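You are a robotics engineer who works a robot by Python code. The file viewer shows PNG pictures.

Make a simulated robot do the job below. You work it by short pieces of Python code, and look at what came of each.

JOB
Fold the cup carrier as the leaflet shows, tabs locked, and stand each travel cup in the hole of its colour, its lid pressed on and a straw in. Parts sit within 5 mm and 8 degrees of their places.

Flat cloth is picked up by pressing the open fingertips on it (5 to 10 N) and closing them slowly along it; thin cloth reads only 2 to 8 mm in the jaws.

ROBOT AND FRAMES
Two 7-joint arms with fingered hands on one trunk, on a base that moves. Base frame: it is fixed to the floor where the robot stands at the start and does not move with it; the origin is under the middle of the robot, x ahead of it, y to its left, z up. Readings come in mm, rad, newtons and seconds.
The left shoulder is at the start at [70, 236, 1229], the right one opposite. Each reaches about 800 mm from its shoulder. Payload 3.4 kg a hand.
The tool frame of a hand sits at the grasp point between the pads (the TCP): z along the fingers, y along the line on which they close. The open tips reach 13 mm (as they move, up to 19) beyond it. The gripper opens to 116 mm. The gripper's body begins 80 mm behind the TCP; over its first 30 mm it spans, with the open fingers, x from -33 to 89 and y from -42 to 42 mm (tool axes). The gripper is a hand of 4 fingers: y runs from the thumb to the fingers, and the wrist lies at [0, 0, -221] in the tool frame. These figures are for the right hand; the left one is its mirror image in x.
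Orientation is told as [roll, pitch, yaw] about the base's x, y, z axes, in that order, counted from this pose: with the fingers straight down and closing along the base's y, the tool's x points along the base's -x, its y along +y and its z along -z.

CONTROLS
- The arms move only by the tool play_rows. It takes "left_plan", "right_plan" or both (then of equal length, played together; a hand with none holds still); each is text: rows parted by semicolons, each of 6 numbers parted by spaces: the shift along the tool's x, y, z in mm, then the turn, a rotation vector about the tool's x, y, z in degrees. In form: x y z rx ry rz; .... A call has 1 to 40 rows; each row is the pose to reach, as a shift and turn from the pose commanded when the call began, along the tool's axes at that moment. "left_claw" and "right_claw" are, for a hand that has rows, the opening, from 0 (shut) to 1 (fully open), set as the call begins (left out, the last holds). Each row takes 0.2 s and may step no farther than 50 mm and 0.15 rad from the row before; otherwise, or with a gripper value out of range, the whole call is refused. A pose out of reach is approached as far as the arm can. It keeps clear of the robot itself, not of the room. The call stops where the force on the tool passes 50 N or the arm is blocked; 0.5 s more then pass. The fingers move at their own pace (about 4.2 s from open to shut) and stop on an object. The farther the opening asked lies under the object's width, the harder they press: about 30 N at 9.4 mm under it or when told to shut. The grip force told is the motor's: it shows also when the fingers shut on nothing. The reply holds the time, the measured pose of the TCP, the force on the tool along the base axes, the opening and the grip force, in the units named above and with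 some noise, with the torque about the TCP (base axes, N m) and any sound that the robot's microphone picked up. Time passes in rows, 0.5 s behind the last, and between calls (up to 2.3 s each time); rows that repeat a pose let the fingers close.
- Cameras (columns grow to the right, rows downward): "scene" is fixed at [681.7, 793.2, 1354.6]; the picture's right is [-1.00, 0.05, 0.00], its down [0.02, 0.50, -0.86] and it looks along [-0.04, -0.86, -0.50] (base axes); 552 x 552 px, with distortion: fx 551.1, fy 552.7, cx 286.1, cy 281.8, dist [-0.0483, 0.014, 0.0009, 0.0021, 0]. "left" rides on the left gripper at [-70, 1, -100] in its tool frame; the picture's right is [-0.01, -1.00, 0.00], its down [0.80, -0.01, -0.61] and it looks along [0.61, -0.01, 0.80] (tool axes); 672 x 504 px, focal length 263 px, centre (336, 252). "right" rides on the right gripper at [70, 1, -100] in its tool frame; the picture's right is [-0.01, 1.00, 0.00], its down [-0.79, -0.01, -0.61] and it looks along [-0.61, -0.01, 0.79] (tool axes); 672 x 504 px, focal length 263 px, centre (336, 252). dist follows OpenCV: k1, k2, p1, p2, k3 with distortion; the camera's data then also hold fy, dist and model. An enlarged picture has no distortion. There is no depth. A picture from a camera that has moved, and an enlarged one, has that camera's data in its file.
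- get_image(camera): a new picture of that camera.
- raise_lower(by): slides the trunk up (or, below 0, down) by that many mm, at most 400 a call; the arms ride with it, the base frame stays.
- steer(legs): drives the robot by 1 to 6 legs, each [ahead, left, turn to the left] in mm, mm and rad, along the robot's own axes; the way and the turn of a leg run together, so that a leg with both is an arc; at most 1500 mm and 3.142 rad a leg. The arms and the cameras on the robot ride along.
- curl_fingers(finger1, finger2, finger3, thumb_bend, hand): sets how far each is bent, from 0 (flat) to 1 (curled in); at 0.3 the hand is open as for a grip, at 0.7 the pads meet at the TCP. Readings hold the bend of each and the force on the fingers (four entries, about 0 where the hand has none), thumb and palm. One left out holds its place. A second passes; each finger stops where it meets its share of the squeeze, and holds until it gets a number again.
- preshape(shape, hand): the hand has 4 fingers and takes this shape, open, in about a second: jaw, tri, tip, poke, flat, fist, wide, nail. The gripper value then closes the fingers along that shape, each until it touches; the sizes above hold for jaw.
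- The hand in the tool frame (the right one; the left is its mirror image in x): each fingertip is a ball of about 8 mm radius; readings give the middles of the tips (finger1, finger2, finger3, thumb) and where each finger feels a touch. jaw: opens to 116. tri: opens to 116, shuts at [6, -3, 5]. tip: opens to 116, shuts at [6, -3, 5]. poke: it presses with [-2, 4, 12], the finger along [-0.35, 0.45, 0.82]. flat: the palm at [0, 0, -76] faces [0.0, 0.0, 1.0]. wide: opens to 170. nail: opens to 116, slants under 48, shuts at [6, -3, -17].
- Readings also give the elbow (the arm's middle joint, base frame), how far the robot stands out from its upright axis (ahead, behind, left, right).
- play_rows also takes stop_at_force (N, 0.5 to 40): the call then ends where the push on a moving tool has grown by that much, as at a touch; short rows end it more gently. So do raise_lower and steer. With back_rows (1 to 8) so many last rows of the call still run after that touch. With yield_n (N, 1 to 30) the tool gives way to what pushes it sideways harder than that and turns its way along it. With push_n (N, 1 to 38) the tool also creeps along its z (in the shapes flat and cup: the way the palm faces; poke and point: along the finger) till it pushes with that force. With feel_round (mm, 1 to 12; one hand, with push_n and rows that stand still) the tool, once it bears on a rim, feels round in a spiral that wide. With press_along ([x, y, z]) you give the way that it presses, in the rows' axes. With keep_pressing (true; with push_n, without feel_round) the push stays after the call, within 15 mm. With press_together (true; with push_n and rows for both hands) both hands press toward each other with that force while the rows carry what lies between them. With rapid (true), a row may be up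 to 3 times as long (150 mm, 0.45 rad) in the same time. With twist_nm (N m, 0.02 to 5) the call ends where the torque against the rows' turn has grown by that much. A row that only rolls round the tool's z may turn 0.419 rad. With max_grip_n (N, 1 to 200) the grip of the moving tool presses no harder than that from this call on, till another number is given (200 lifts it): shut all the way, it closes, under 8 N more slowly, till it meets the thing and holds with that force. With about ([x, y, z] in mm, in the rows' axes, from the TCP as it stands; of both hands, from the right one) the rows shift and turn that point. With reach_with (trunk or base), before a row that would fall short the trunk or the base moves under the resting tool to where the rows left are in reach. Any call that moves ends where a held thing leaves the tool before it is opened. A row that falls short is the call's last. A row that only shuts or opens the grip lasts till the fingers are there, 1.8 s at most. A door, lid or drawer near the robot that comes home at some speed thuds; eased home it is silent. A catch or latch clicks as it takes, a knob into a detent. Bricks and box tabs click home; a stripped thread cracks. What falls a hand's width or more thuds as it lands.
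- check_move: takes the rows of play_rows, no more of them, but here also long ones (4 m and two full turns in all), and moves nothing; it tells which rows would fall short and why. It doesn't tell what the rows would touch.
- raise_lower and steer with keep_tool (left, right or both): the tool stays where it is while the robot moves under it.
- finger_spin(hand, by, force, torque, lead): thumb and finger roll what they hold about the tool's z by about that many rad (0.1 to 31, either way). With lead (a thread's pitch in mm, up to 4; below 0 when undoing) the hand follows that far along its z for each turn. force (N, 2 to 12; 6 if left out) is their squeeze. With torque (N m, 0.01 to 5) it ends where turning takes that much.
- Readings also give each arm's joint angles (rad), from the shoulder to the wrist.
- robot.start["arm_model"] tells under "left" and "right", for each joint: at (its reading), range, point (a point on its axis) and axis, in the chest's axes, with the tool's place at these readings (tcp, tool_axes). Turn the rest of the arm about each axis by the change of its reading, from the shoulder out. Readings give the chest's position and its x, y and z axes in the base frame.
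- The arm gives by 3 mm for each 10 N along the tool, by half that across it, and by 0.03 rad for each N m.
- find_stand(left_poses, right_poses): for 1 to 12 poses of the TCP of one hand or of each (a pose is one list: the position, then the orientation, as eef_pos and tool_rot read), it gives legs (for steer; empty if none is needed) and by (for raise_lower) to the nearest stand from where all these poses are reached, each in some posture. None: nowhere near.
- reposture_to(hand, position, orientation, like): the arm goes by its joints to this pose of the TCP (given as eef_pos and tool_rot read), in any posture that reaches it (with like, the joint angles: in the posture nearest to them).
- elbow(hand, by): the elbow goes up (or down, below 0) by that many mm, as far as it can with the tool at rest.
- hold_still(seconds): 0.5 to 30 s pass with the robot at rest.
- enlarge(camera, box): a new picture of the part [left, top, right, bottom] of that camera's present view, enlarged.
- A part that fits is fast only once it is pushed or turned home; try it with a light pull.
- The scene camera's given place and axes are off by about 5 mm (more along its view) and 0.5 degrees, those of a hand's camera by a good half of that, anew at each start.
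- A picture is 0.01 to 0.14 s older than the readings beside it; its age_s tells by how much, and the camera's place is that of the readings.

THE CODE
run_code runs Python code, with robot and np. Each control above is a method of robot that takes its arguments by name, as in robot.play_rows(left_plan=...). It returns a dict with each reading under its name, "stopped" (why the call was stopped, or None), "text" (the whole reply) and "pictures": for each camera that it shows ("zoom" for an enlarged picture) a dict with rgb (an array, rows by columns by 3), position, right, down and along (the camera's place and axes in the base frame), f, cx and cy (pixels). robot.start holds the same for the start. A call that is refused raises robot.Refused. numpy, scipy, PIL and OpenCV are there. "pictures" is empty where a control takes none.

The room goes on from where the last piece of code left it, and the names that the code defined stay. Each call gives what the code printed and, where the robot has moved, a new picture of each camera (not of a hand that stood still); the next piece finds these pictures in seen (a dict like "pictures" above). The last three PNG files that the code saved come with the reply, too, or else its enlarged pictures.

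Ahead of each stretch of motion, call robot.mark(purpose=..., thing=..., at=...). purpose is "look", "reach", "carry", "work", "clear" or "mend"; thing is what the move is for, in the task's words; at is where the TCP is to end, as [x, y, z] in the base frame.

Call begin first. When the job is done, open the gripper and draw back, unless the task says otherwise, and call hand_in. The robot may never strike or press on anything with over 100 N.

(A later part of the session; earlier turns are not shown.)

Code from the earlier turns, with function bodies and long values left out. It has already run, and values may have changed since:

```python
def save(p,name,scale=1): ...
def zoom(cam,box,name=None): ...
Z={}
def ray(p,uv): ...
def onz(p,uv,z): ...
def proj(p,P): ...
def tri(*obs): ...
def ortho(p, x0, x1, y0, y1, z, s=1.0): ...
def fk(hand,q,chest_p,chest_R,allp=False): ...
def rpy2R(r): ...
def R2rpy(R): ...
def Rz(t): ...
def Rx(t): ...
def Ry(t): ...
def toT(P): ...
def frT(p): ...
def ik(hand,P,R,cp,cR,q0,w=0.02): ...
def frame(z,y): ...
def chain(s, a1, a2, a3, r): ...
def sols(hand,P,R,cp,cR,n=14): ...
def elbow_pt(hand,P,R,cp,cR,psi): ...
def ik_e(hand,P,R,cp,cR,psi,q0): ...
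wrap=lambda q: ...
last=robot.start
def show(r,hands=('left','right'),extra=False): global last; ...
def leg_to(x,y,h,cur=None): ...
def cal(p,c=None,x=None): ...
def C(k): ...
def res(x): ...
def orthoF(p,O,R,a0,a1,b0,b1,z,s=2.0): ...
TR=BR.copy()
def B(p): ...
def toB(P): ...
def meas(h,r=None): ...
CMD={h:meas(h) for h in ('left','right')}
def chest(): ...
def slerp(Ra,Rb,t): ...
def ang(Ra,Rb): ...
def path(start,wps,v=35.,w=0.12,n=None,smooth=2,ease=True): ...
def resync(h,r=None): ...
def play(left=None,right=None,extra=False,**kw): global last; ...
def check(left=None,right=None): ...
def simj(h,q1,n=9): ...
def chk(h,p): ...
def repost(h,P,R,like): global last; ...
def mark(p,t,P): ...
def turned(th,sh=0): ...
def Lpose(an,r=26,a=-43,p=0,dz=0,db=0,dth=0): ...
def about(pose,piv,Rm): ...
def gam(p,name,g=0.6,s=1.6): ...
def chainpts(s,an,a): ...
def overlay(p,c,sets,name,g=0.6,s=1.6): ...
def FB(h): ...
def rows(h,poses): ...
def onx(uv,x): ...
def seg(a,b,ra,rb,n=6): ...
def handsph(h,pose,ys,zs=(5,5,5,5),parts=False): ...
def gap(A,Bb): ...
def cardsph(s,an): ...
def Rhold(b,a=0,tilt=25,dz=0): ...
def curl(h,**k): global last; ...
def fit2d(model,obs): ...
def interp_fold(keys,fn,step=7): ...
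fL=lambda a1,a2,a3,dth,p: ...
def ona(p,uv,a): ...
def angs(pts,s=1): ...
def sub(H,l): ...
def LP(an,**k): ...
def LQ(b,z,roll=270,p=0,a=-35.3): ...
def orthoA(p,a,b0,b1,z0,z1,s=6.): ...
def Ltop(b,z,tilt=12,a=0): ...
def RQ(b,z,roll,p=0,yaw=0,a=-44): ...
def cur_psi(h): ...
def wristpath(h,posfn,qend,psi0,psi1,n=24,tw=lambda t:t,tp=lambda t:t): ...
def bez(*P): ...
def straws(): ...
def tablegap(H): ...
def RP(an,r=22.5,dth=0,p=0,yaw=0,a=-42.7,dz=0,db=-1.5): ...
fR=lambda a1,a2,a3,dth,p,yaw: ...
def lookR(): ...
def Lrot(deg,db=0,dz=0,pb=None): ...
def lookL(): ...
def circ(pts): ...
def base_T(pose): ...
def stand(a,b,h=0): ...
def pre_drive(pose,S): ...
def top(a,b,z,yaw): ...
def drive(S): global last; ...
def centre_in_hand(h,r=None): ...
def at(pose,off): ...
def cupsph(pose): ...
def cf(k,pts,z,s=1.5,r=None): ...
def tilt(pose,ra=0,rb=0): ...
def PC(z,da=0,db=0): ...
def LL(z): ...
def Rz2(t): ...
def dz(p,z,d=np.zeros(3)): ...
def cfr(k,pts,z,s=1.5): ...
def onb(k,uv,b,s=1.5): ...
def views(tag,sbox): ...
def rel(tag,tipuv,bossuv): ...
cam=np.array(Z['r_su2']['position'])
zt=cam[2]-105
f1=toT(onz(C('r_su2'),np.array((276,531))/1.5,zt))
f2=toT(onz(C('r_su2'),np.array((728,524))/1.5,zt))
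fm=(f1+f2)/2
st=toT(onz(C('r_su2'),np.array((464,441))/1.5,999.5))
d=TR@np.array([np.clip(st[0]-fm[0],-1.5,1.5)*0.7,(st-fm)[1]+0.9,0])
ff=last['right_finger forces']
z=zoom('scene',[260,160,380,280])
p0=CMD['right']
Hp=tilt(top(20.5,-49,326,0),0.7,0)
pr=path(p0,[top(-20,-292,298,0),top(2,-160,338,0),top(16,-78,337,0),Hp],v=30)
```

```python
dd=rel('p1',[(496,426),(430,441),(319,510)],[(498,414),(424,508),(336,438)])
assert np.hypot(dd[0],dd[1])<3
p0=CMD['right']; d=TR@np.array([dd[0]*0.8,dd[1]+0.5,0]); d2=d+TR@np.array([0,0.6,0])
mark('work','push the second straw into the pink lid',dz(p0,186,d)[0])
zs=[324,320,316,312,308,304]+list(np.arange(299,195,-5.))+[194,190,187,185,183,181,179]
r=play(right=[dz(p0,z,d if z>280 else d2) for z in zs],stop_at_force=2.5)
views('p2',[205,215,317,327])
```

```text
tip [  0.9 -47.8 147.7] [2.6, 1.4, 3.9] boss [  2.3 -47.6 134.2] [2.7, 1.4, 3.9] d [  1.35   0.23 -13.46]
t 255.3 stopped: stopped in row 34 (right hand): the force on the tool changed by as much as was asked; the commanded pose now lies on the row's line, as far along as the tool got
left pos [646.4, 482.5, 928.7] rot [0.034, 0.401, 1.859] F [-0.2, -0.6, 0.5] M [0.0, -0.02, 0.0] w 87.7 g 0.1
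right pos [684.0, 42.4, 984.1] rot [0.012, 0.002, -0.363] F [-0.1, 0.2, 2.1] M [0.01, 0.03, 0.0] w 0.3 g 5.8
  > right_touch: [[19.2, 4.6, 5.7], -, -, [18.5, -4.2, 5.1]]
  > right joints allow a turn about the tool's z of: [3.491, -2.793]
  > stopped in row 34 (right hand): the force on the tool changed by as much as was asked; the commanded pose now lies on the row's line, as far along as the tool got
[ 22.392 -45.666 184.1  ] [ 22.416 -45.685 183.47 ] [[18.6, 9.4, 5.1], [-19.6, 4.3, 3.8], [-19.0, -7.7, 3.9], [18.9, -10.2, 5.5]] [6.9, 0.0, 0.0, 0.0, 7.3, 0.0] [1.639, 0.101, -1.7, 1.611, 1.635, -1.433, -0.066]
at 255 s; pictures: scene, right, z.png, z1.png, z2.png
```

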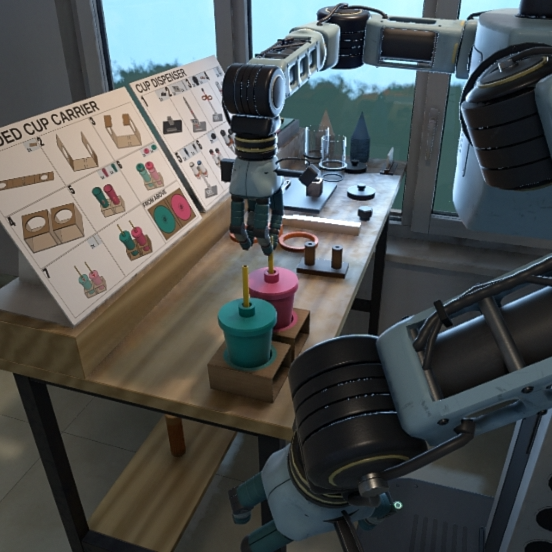

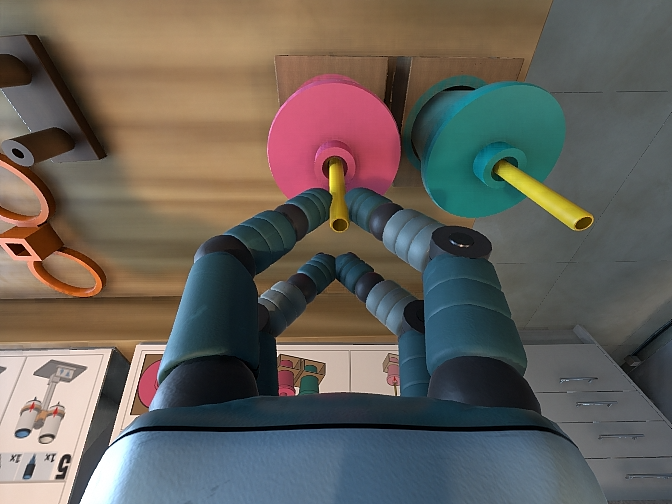

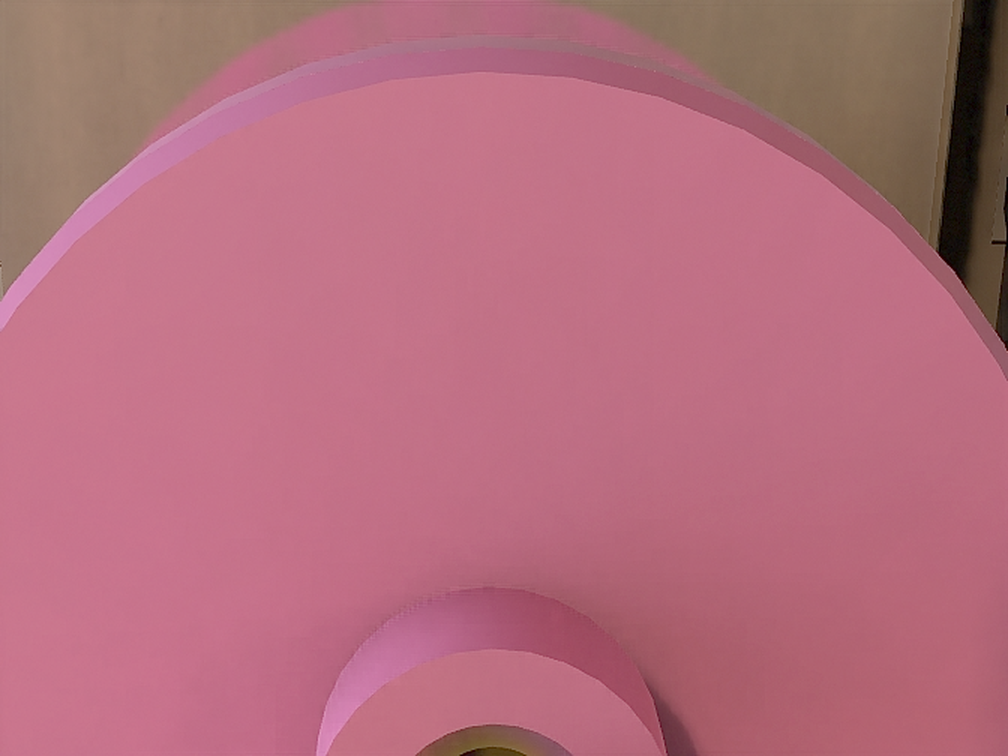

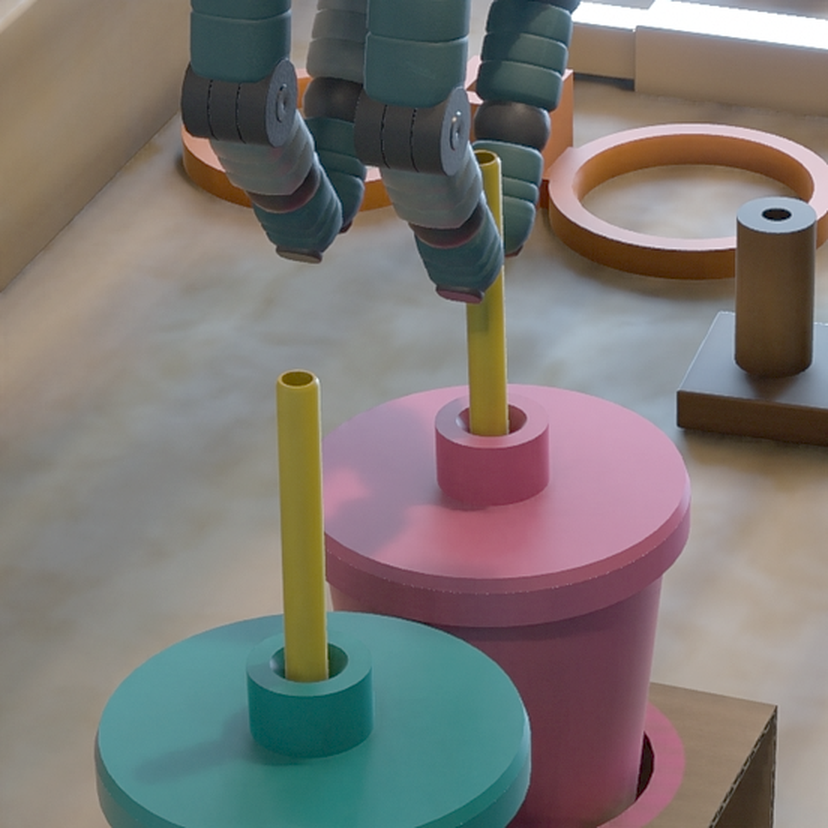

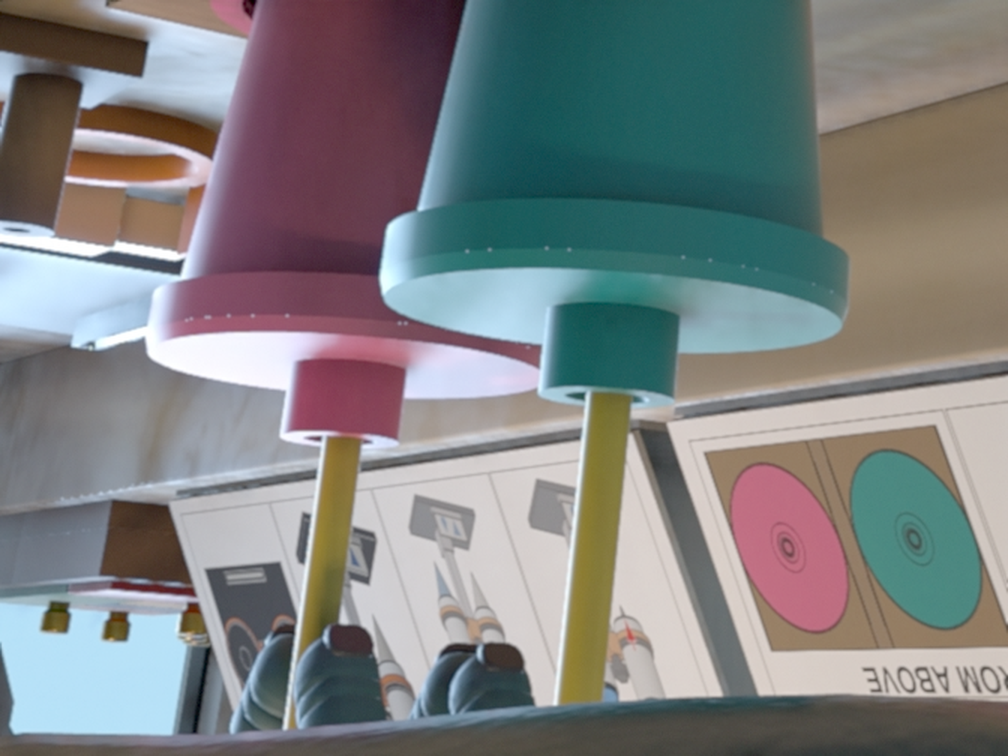

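```python
p0=CMD['right']
Rk=top(-135,-130,235,15)
pr=path(dz(p0,232),[top(5,-55,258,0),top(-80,-100,256,10),Rk],v=32)
pr=[p0]*4+[dz(p0,190),dz(p0,207),dz(p0,232)]+pr
t=chk('right',pr); print(len(pr),t)
assert 'every row' in t
mark('clear','finished cup carrier',Rk[0])
r=play(right=pr,right_claw=0.7)
z=zoom('scene',[180,225,360,405]); Z['s_fin']=z
gam(z,'z1.png',0.55,1.8)
z=zoom('left',[235,255,375,395]); Z['l_fin']=z
gam(np.ascontiguousarray(z['rgb'][::-1,::-1]),'z2.png',0.5,1.5)
```

```text
15 every row is in reach
t 259.8 stopped: None
left pos [646.2, 482.3, 928.8] rot [0.034, 0.401, 1.859] F [-0.2, 0.1, -0.4] M [-0.01, -0.03, 0.0] w 87.7 g 0.2
right pos [506.6, 17.8, 1034.4] rot [0.003, -0.002, -0.105] F [-0.3, 0.1, 0.3] M [-0.06, -0.01, -0.04] w 82.2 g 0.1
  > right joints allow a turn about the tool's z of: [3.665, -3.142]
at 260 s; pictures: scene, right, z1.png, z2.png
```

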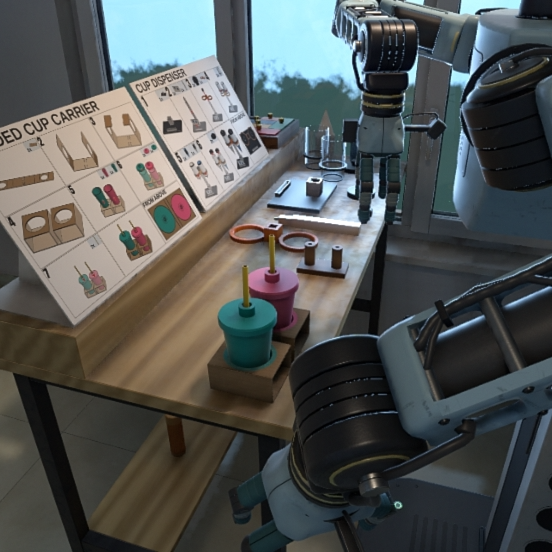

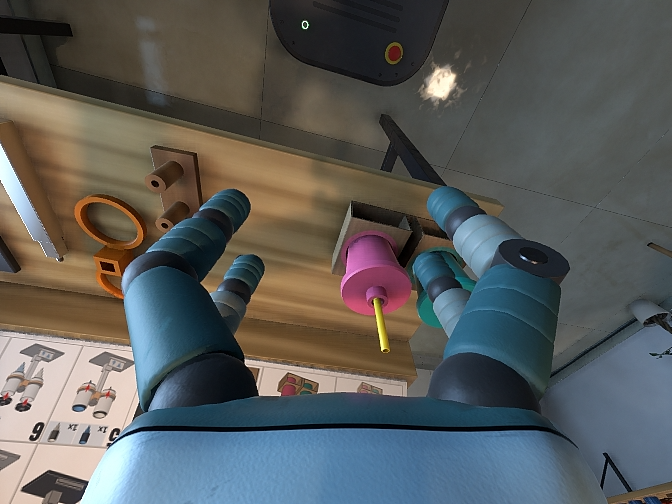

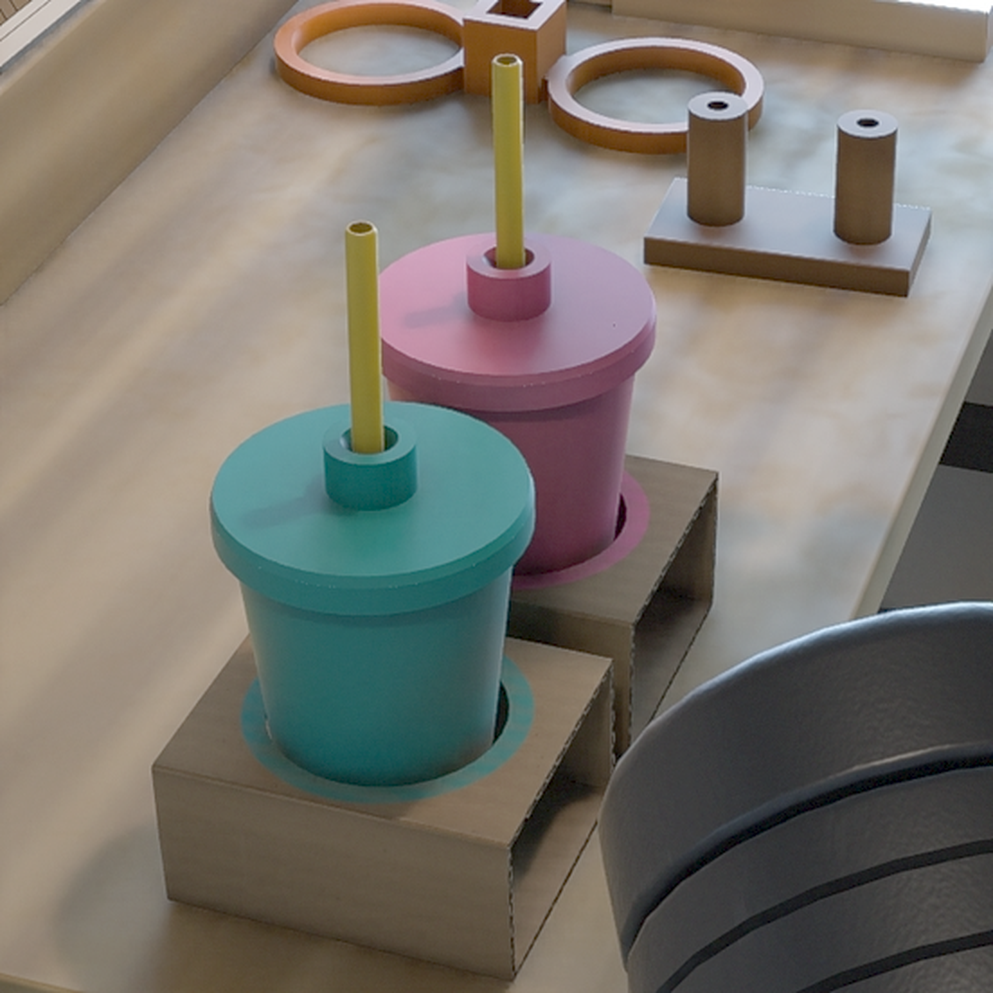

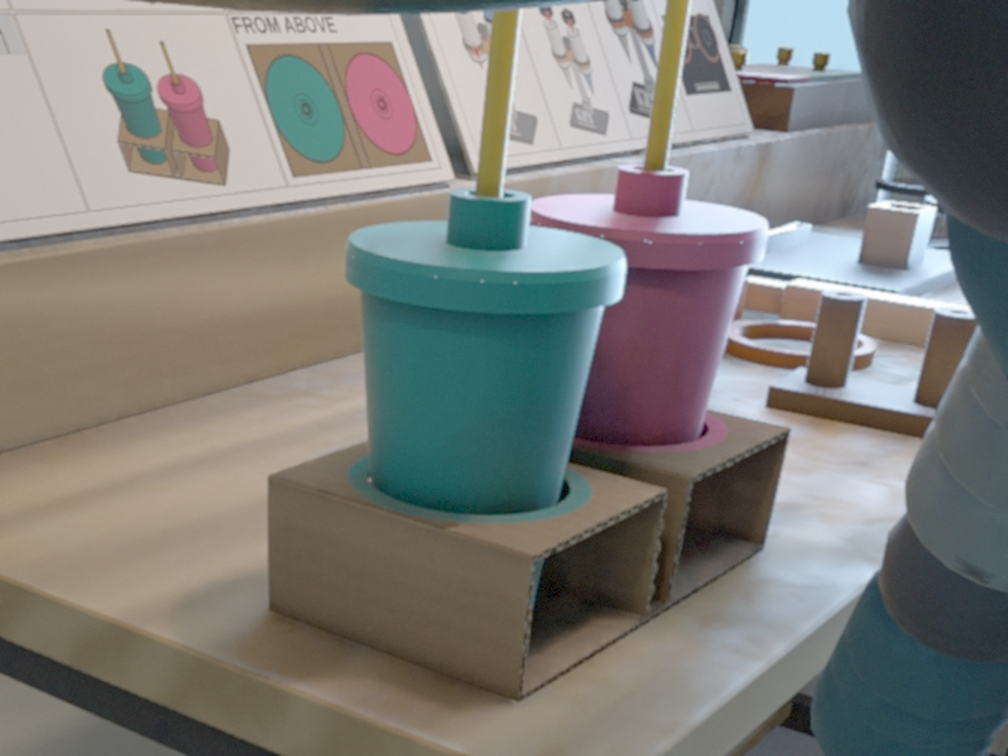

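```python
z=zoom('right',[310,180,470,360]); Z['r_fin']=z
gam(z,'z.png',0.45,1.5)
z=zoom('right',[340,190,452,274]); Z['r_fin2']=z
gam(z,'z1.png',0.4,1.5)
s0=robot.start['pictures']['scene']['rgb']; s1=robot.get_image(camera='scene')['pictures']['scene']['rgb']
gam(np.hstack([s0,s1]),'z2.png',0.7,1.5)
def oz(k,uv,z,s): return np.round(toT(onz(C(k),np.array(uv)/s,z)),1)
print('teal boss',oz('s_fin',(369,440),935.5,1.8),'pink boss',oz('s_fin',(509,258),935.5,1.8))
print('teal ring',cf('s_fin',[(256,678),(241,715),(255,755),(305,789),(375,803),(450,793),(510,760),(534,715),(522,675),(505,656)],849.5,1.8))
print('pink ring',cf('s_fin',[(515,589),(570,583),(620,558),(649,518),(640,488),(624,472)],849.5,1.8,39.2))
print('straw tops',onb('s_fin',(361,229),53.5,1.8),onb('s_fin',(507,60),-46.5,1.8))
```

```text
teal boss [  6.2  53.9 135.5] pink boss [  3.  -45.7 135.5]
teal ring (array([ 4.6, 52.4, 49.5]), 38.9, 0.4)
pink ring (array([  2.9, -46.8,  49.5]), 38.5, 0.4)
straw tops [  6.   53.5 196. ] [  3.  -46.5 196.2]
at 260 s; pictures: z.png, z1.png, z2.png
```

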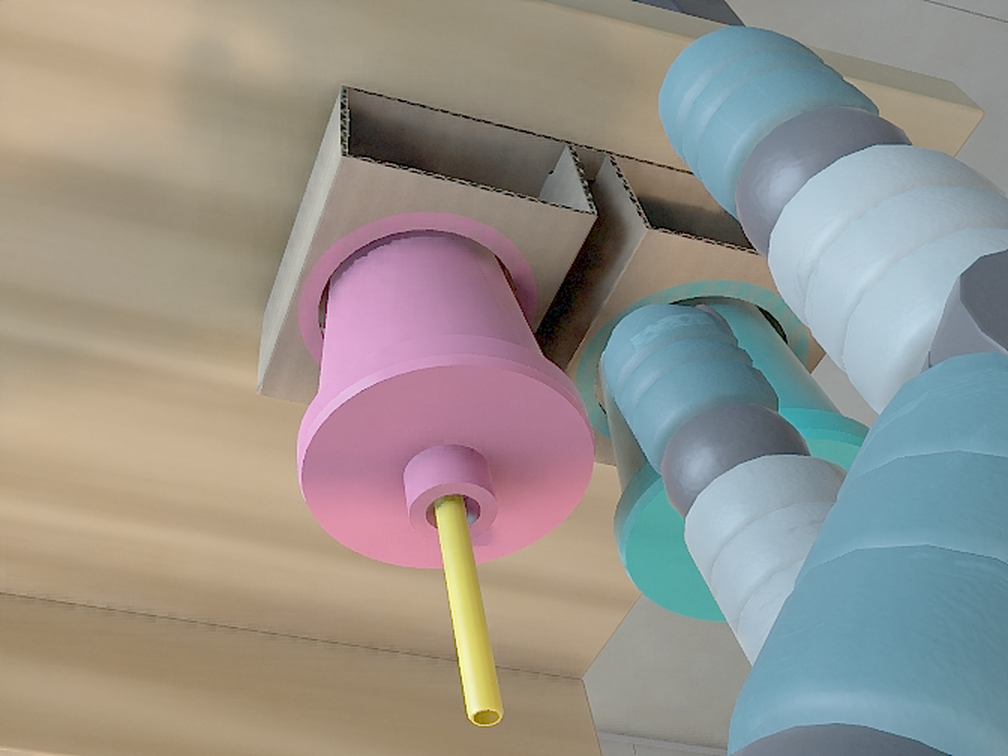

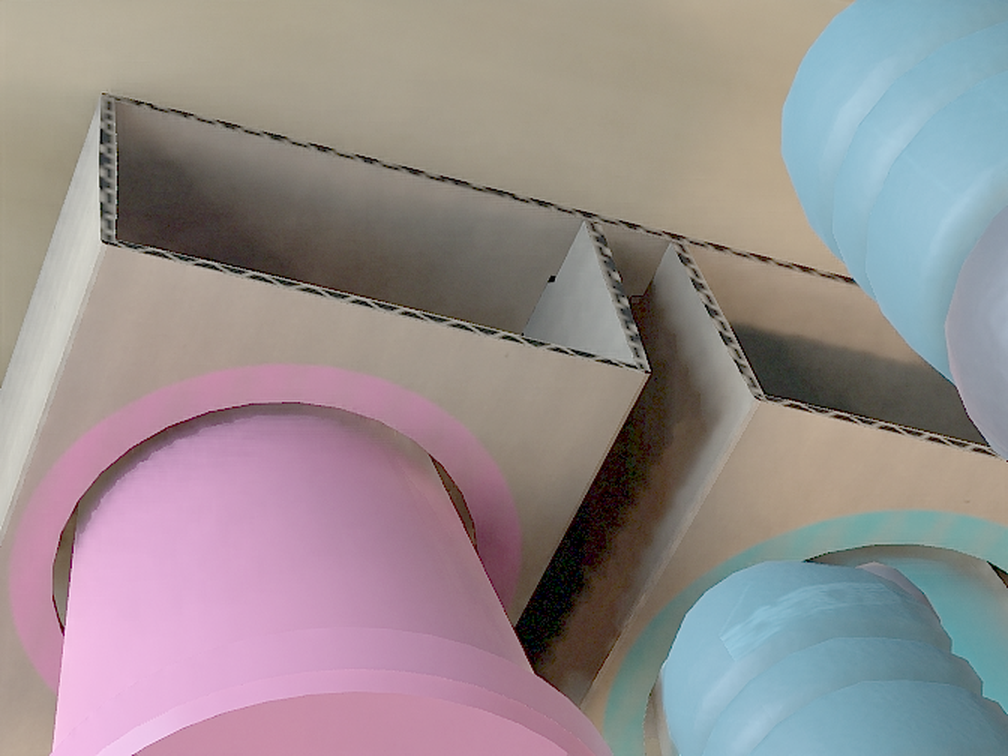

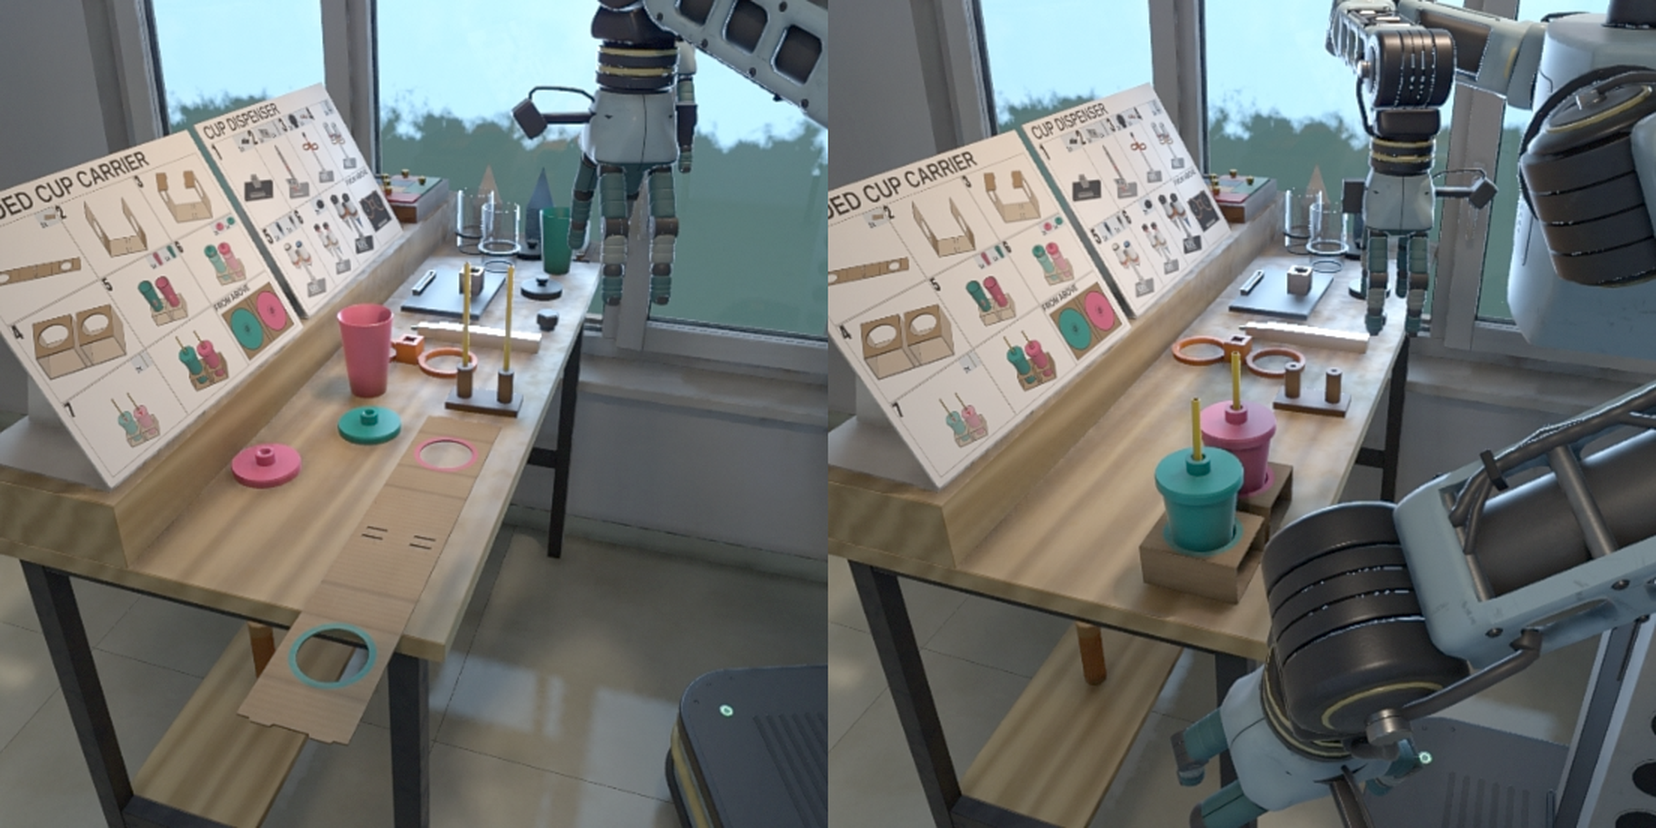

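Request:
hand_in()

```text
Handed in.
```

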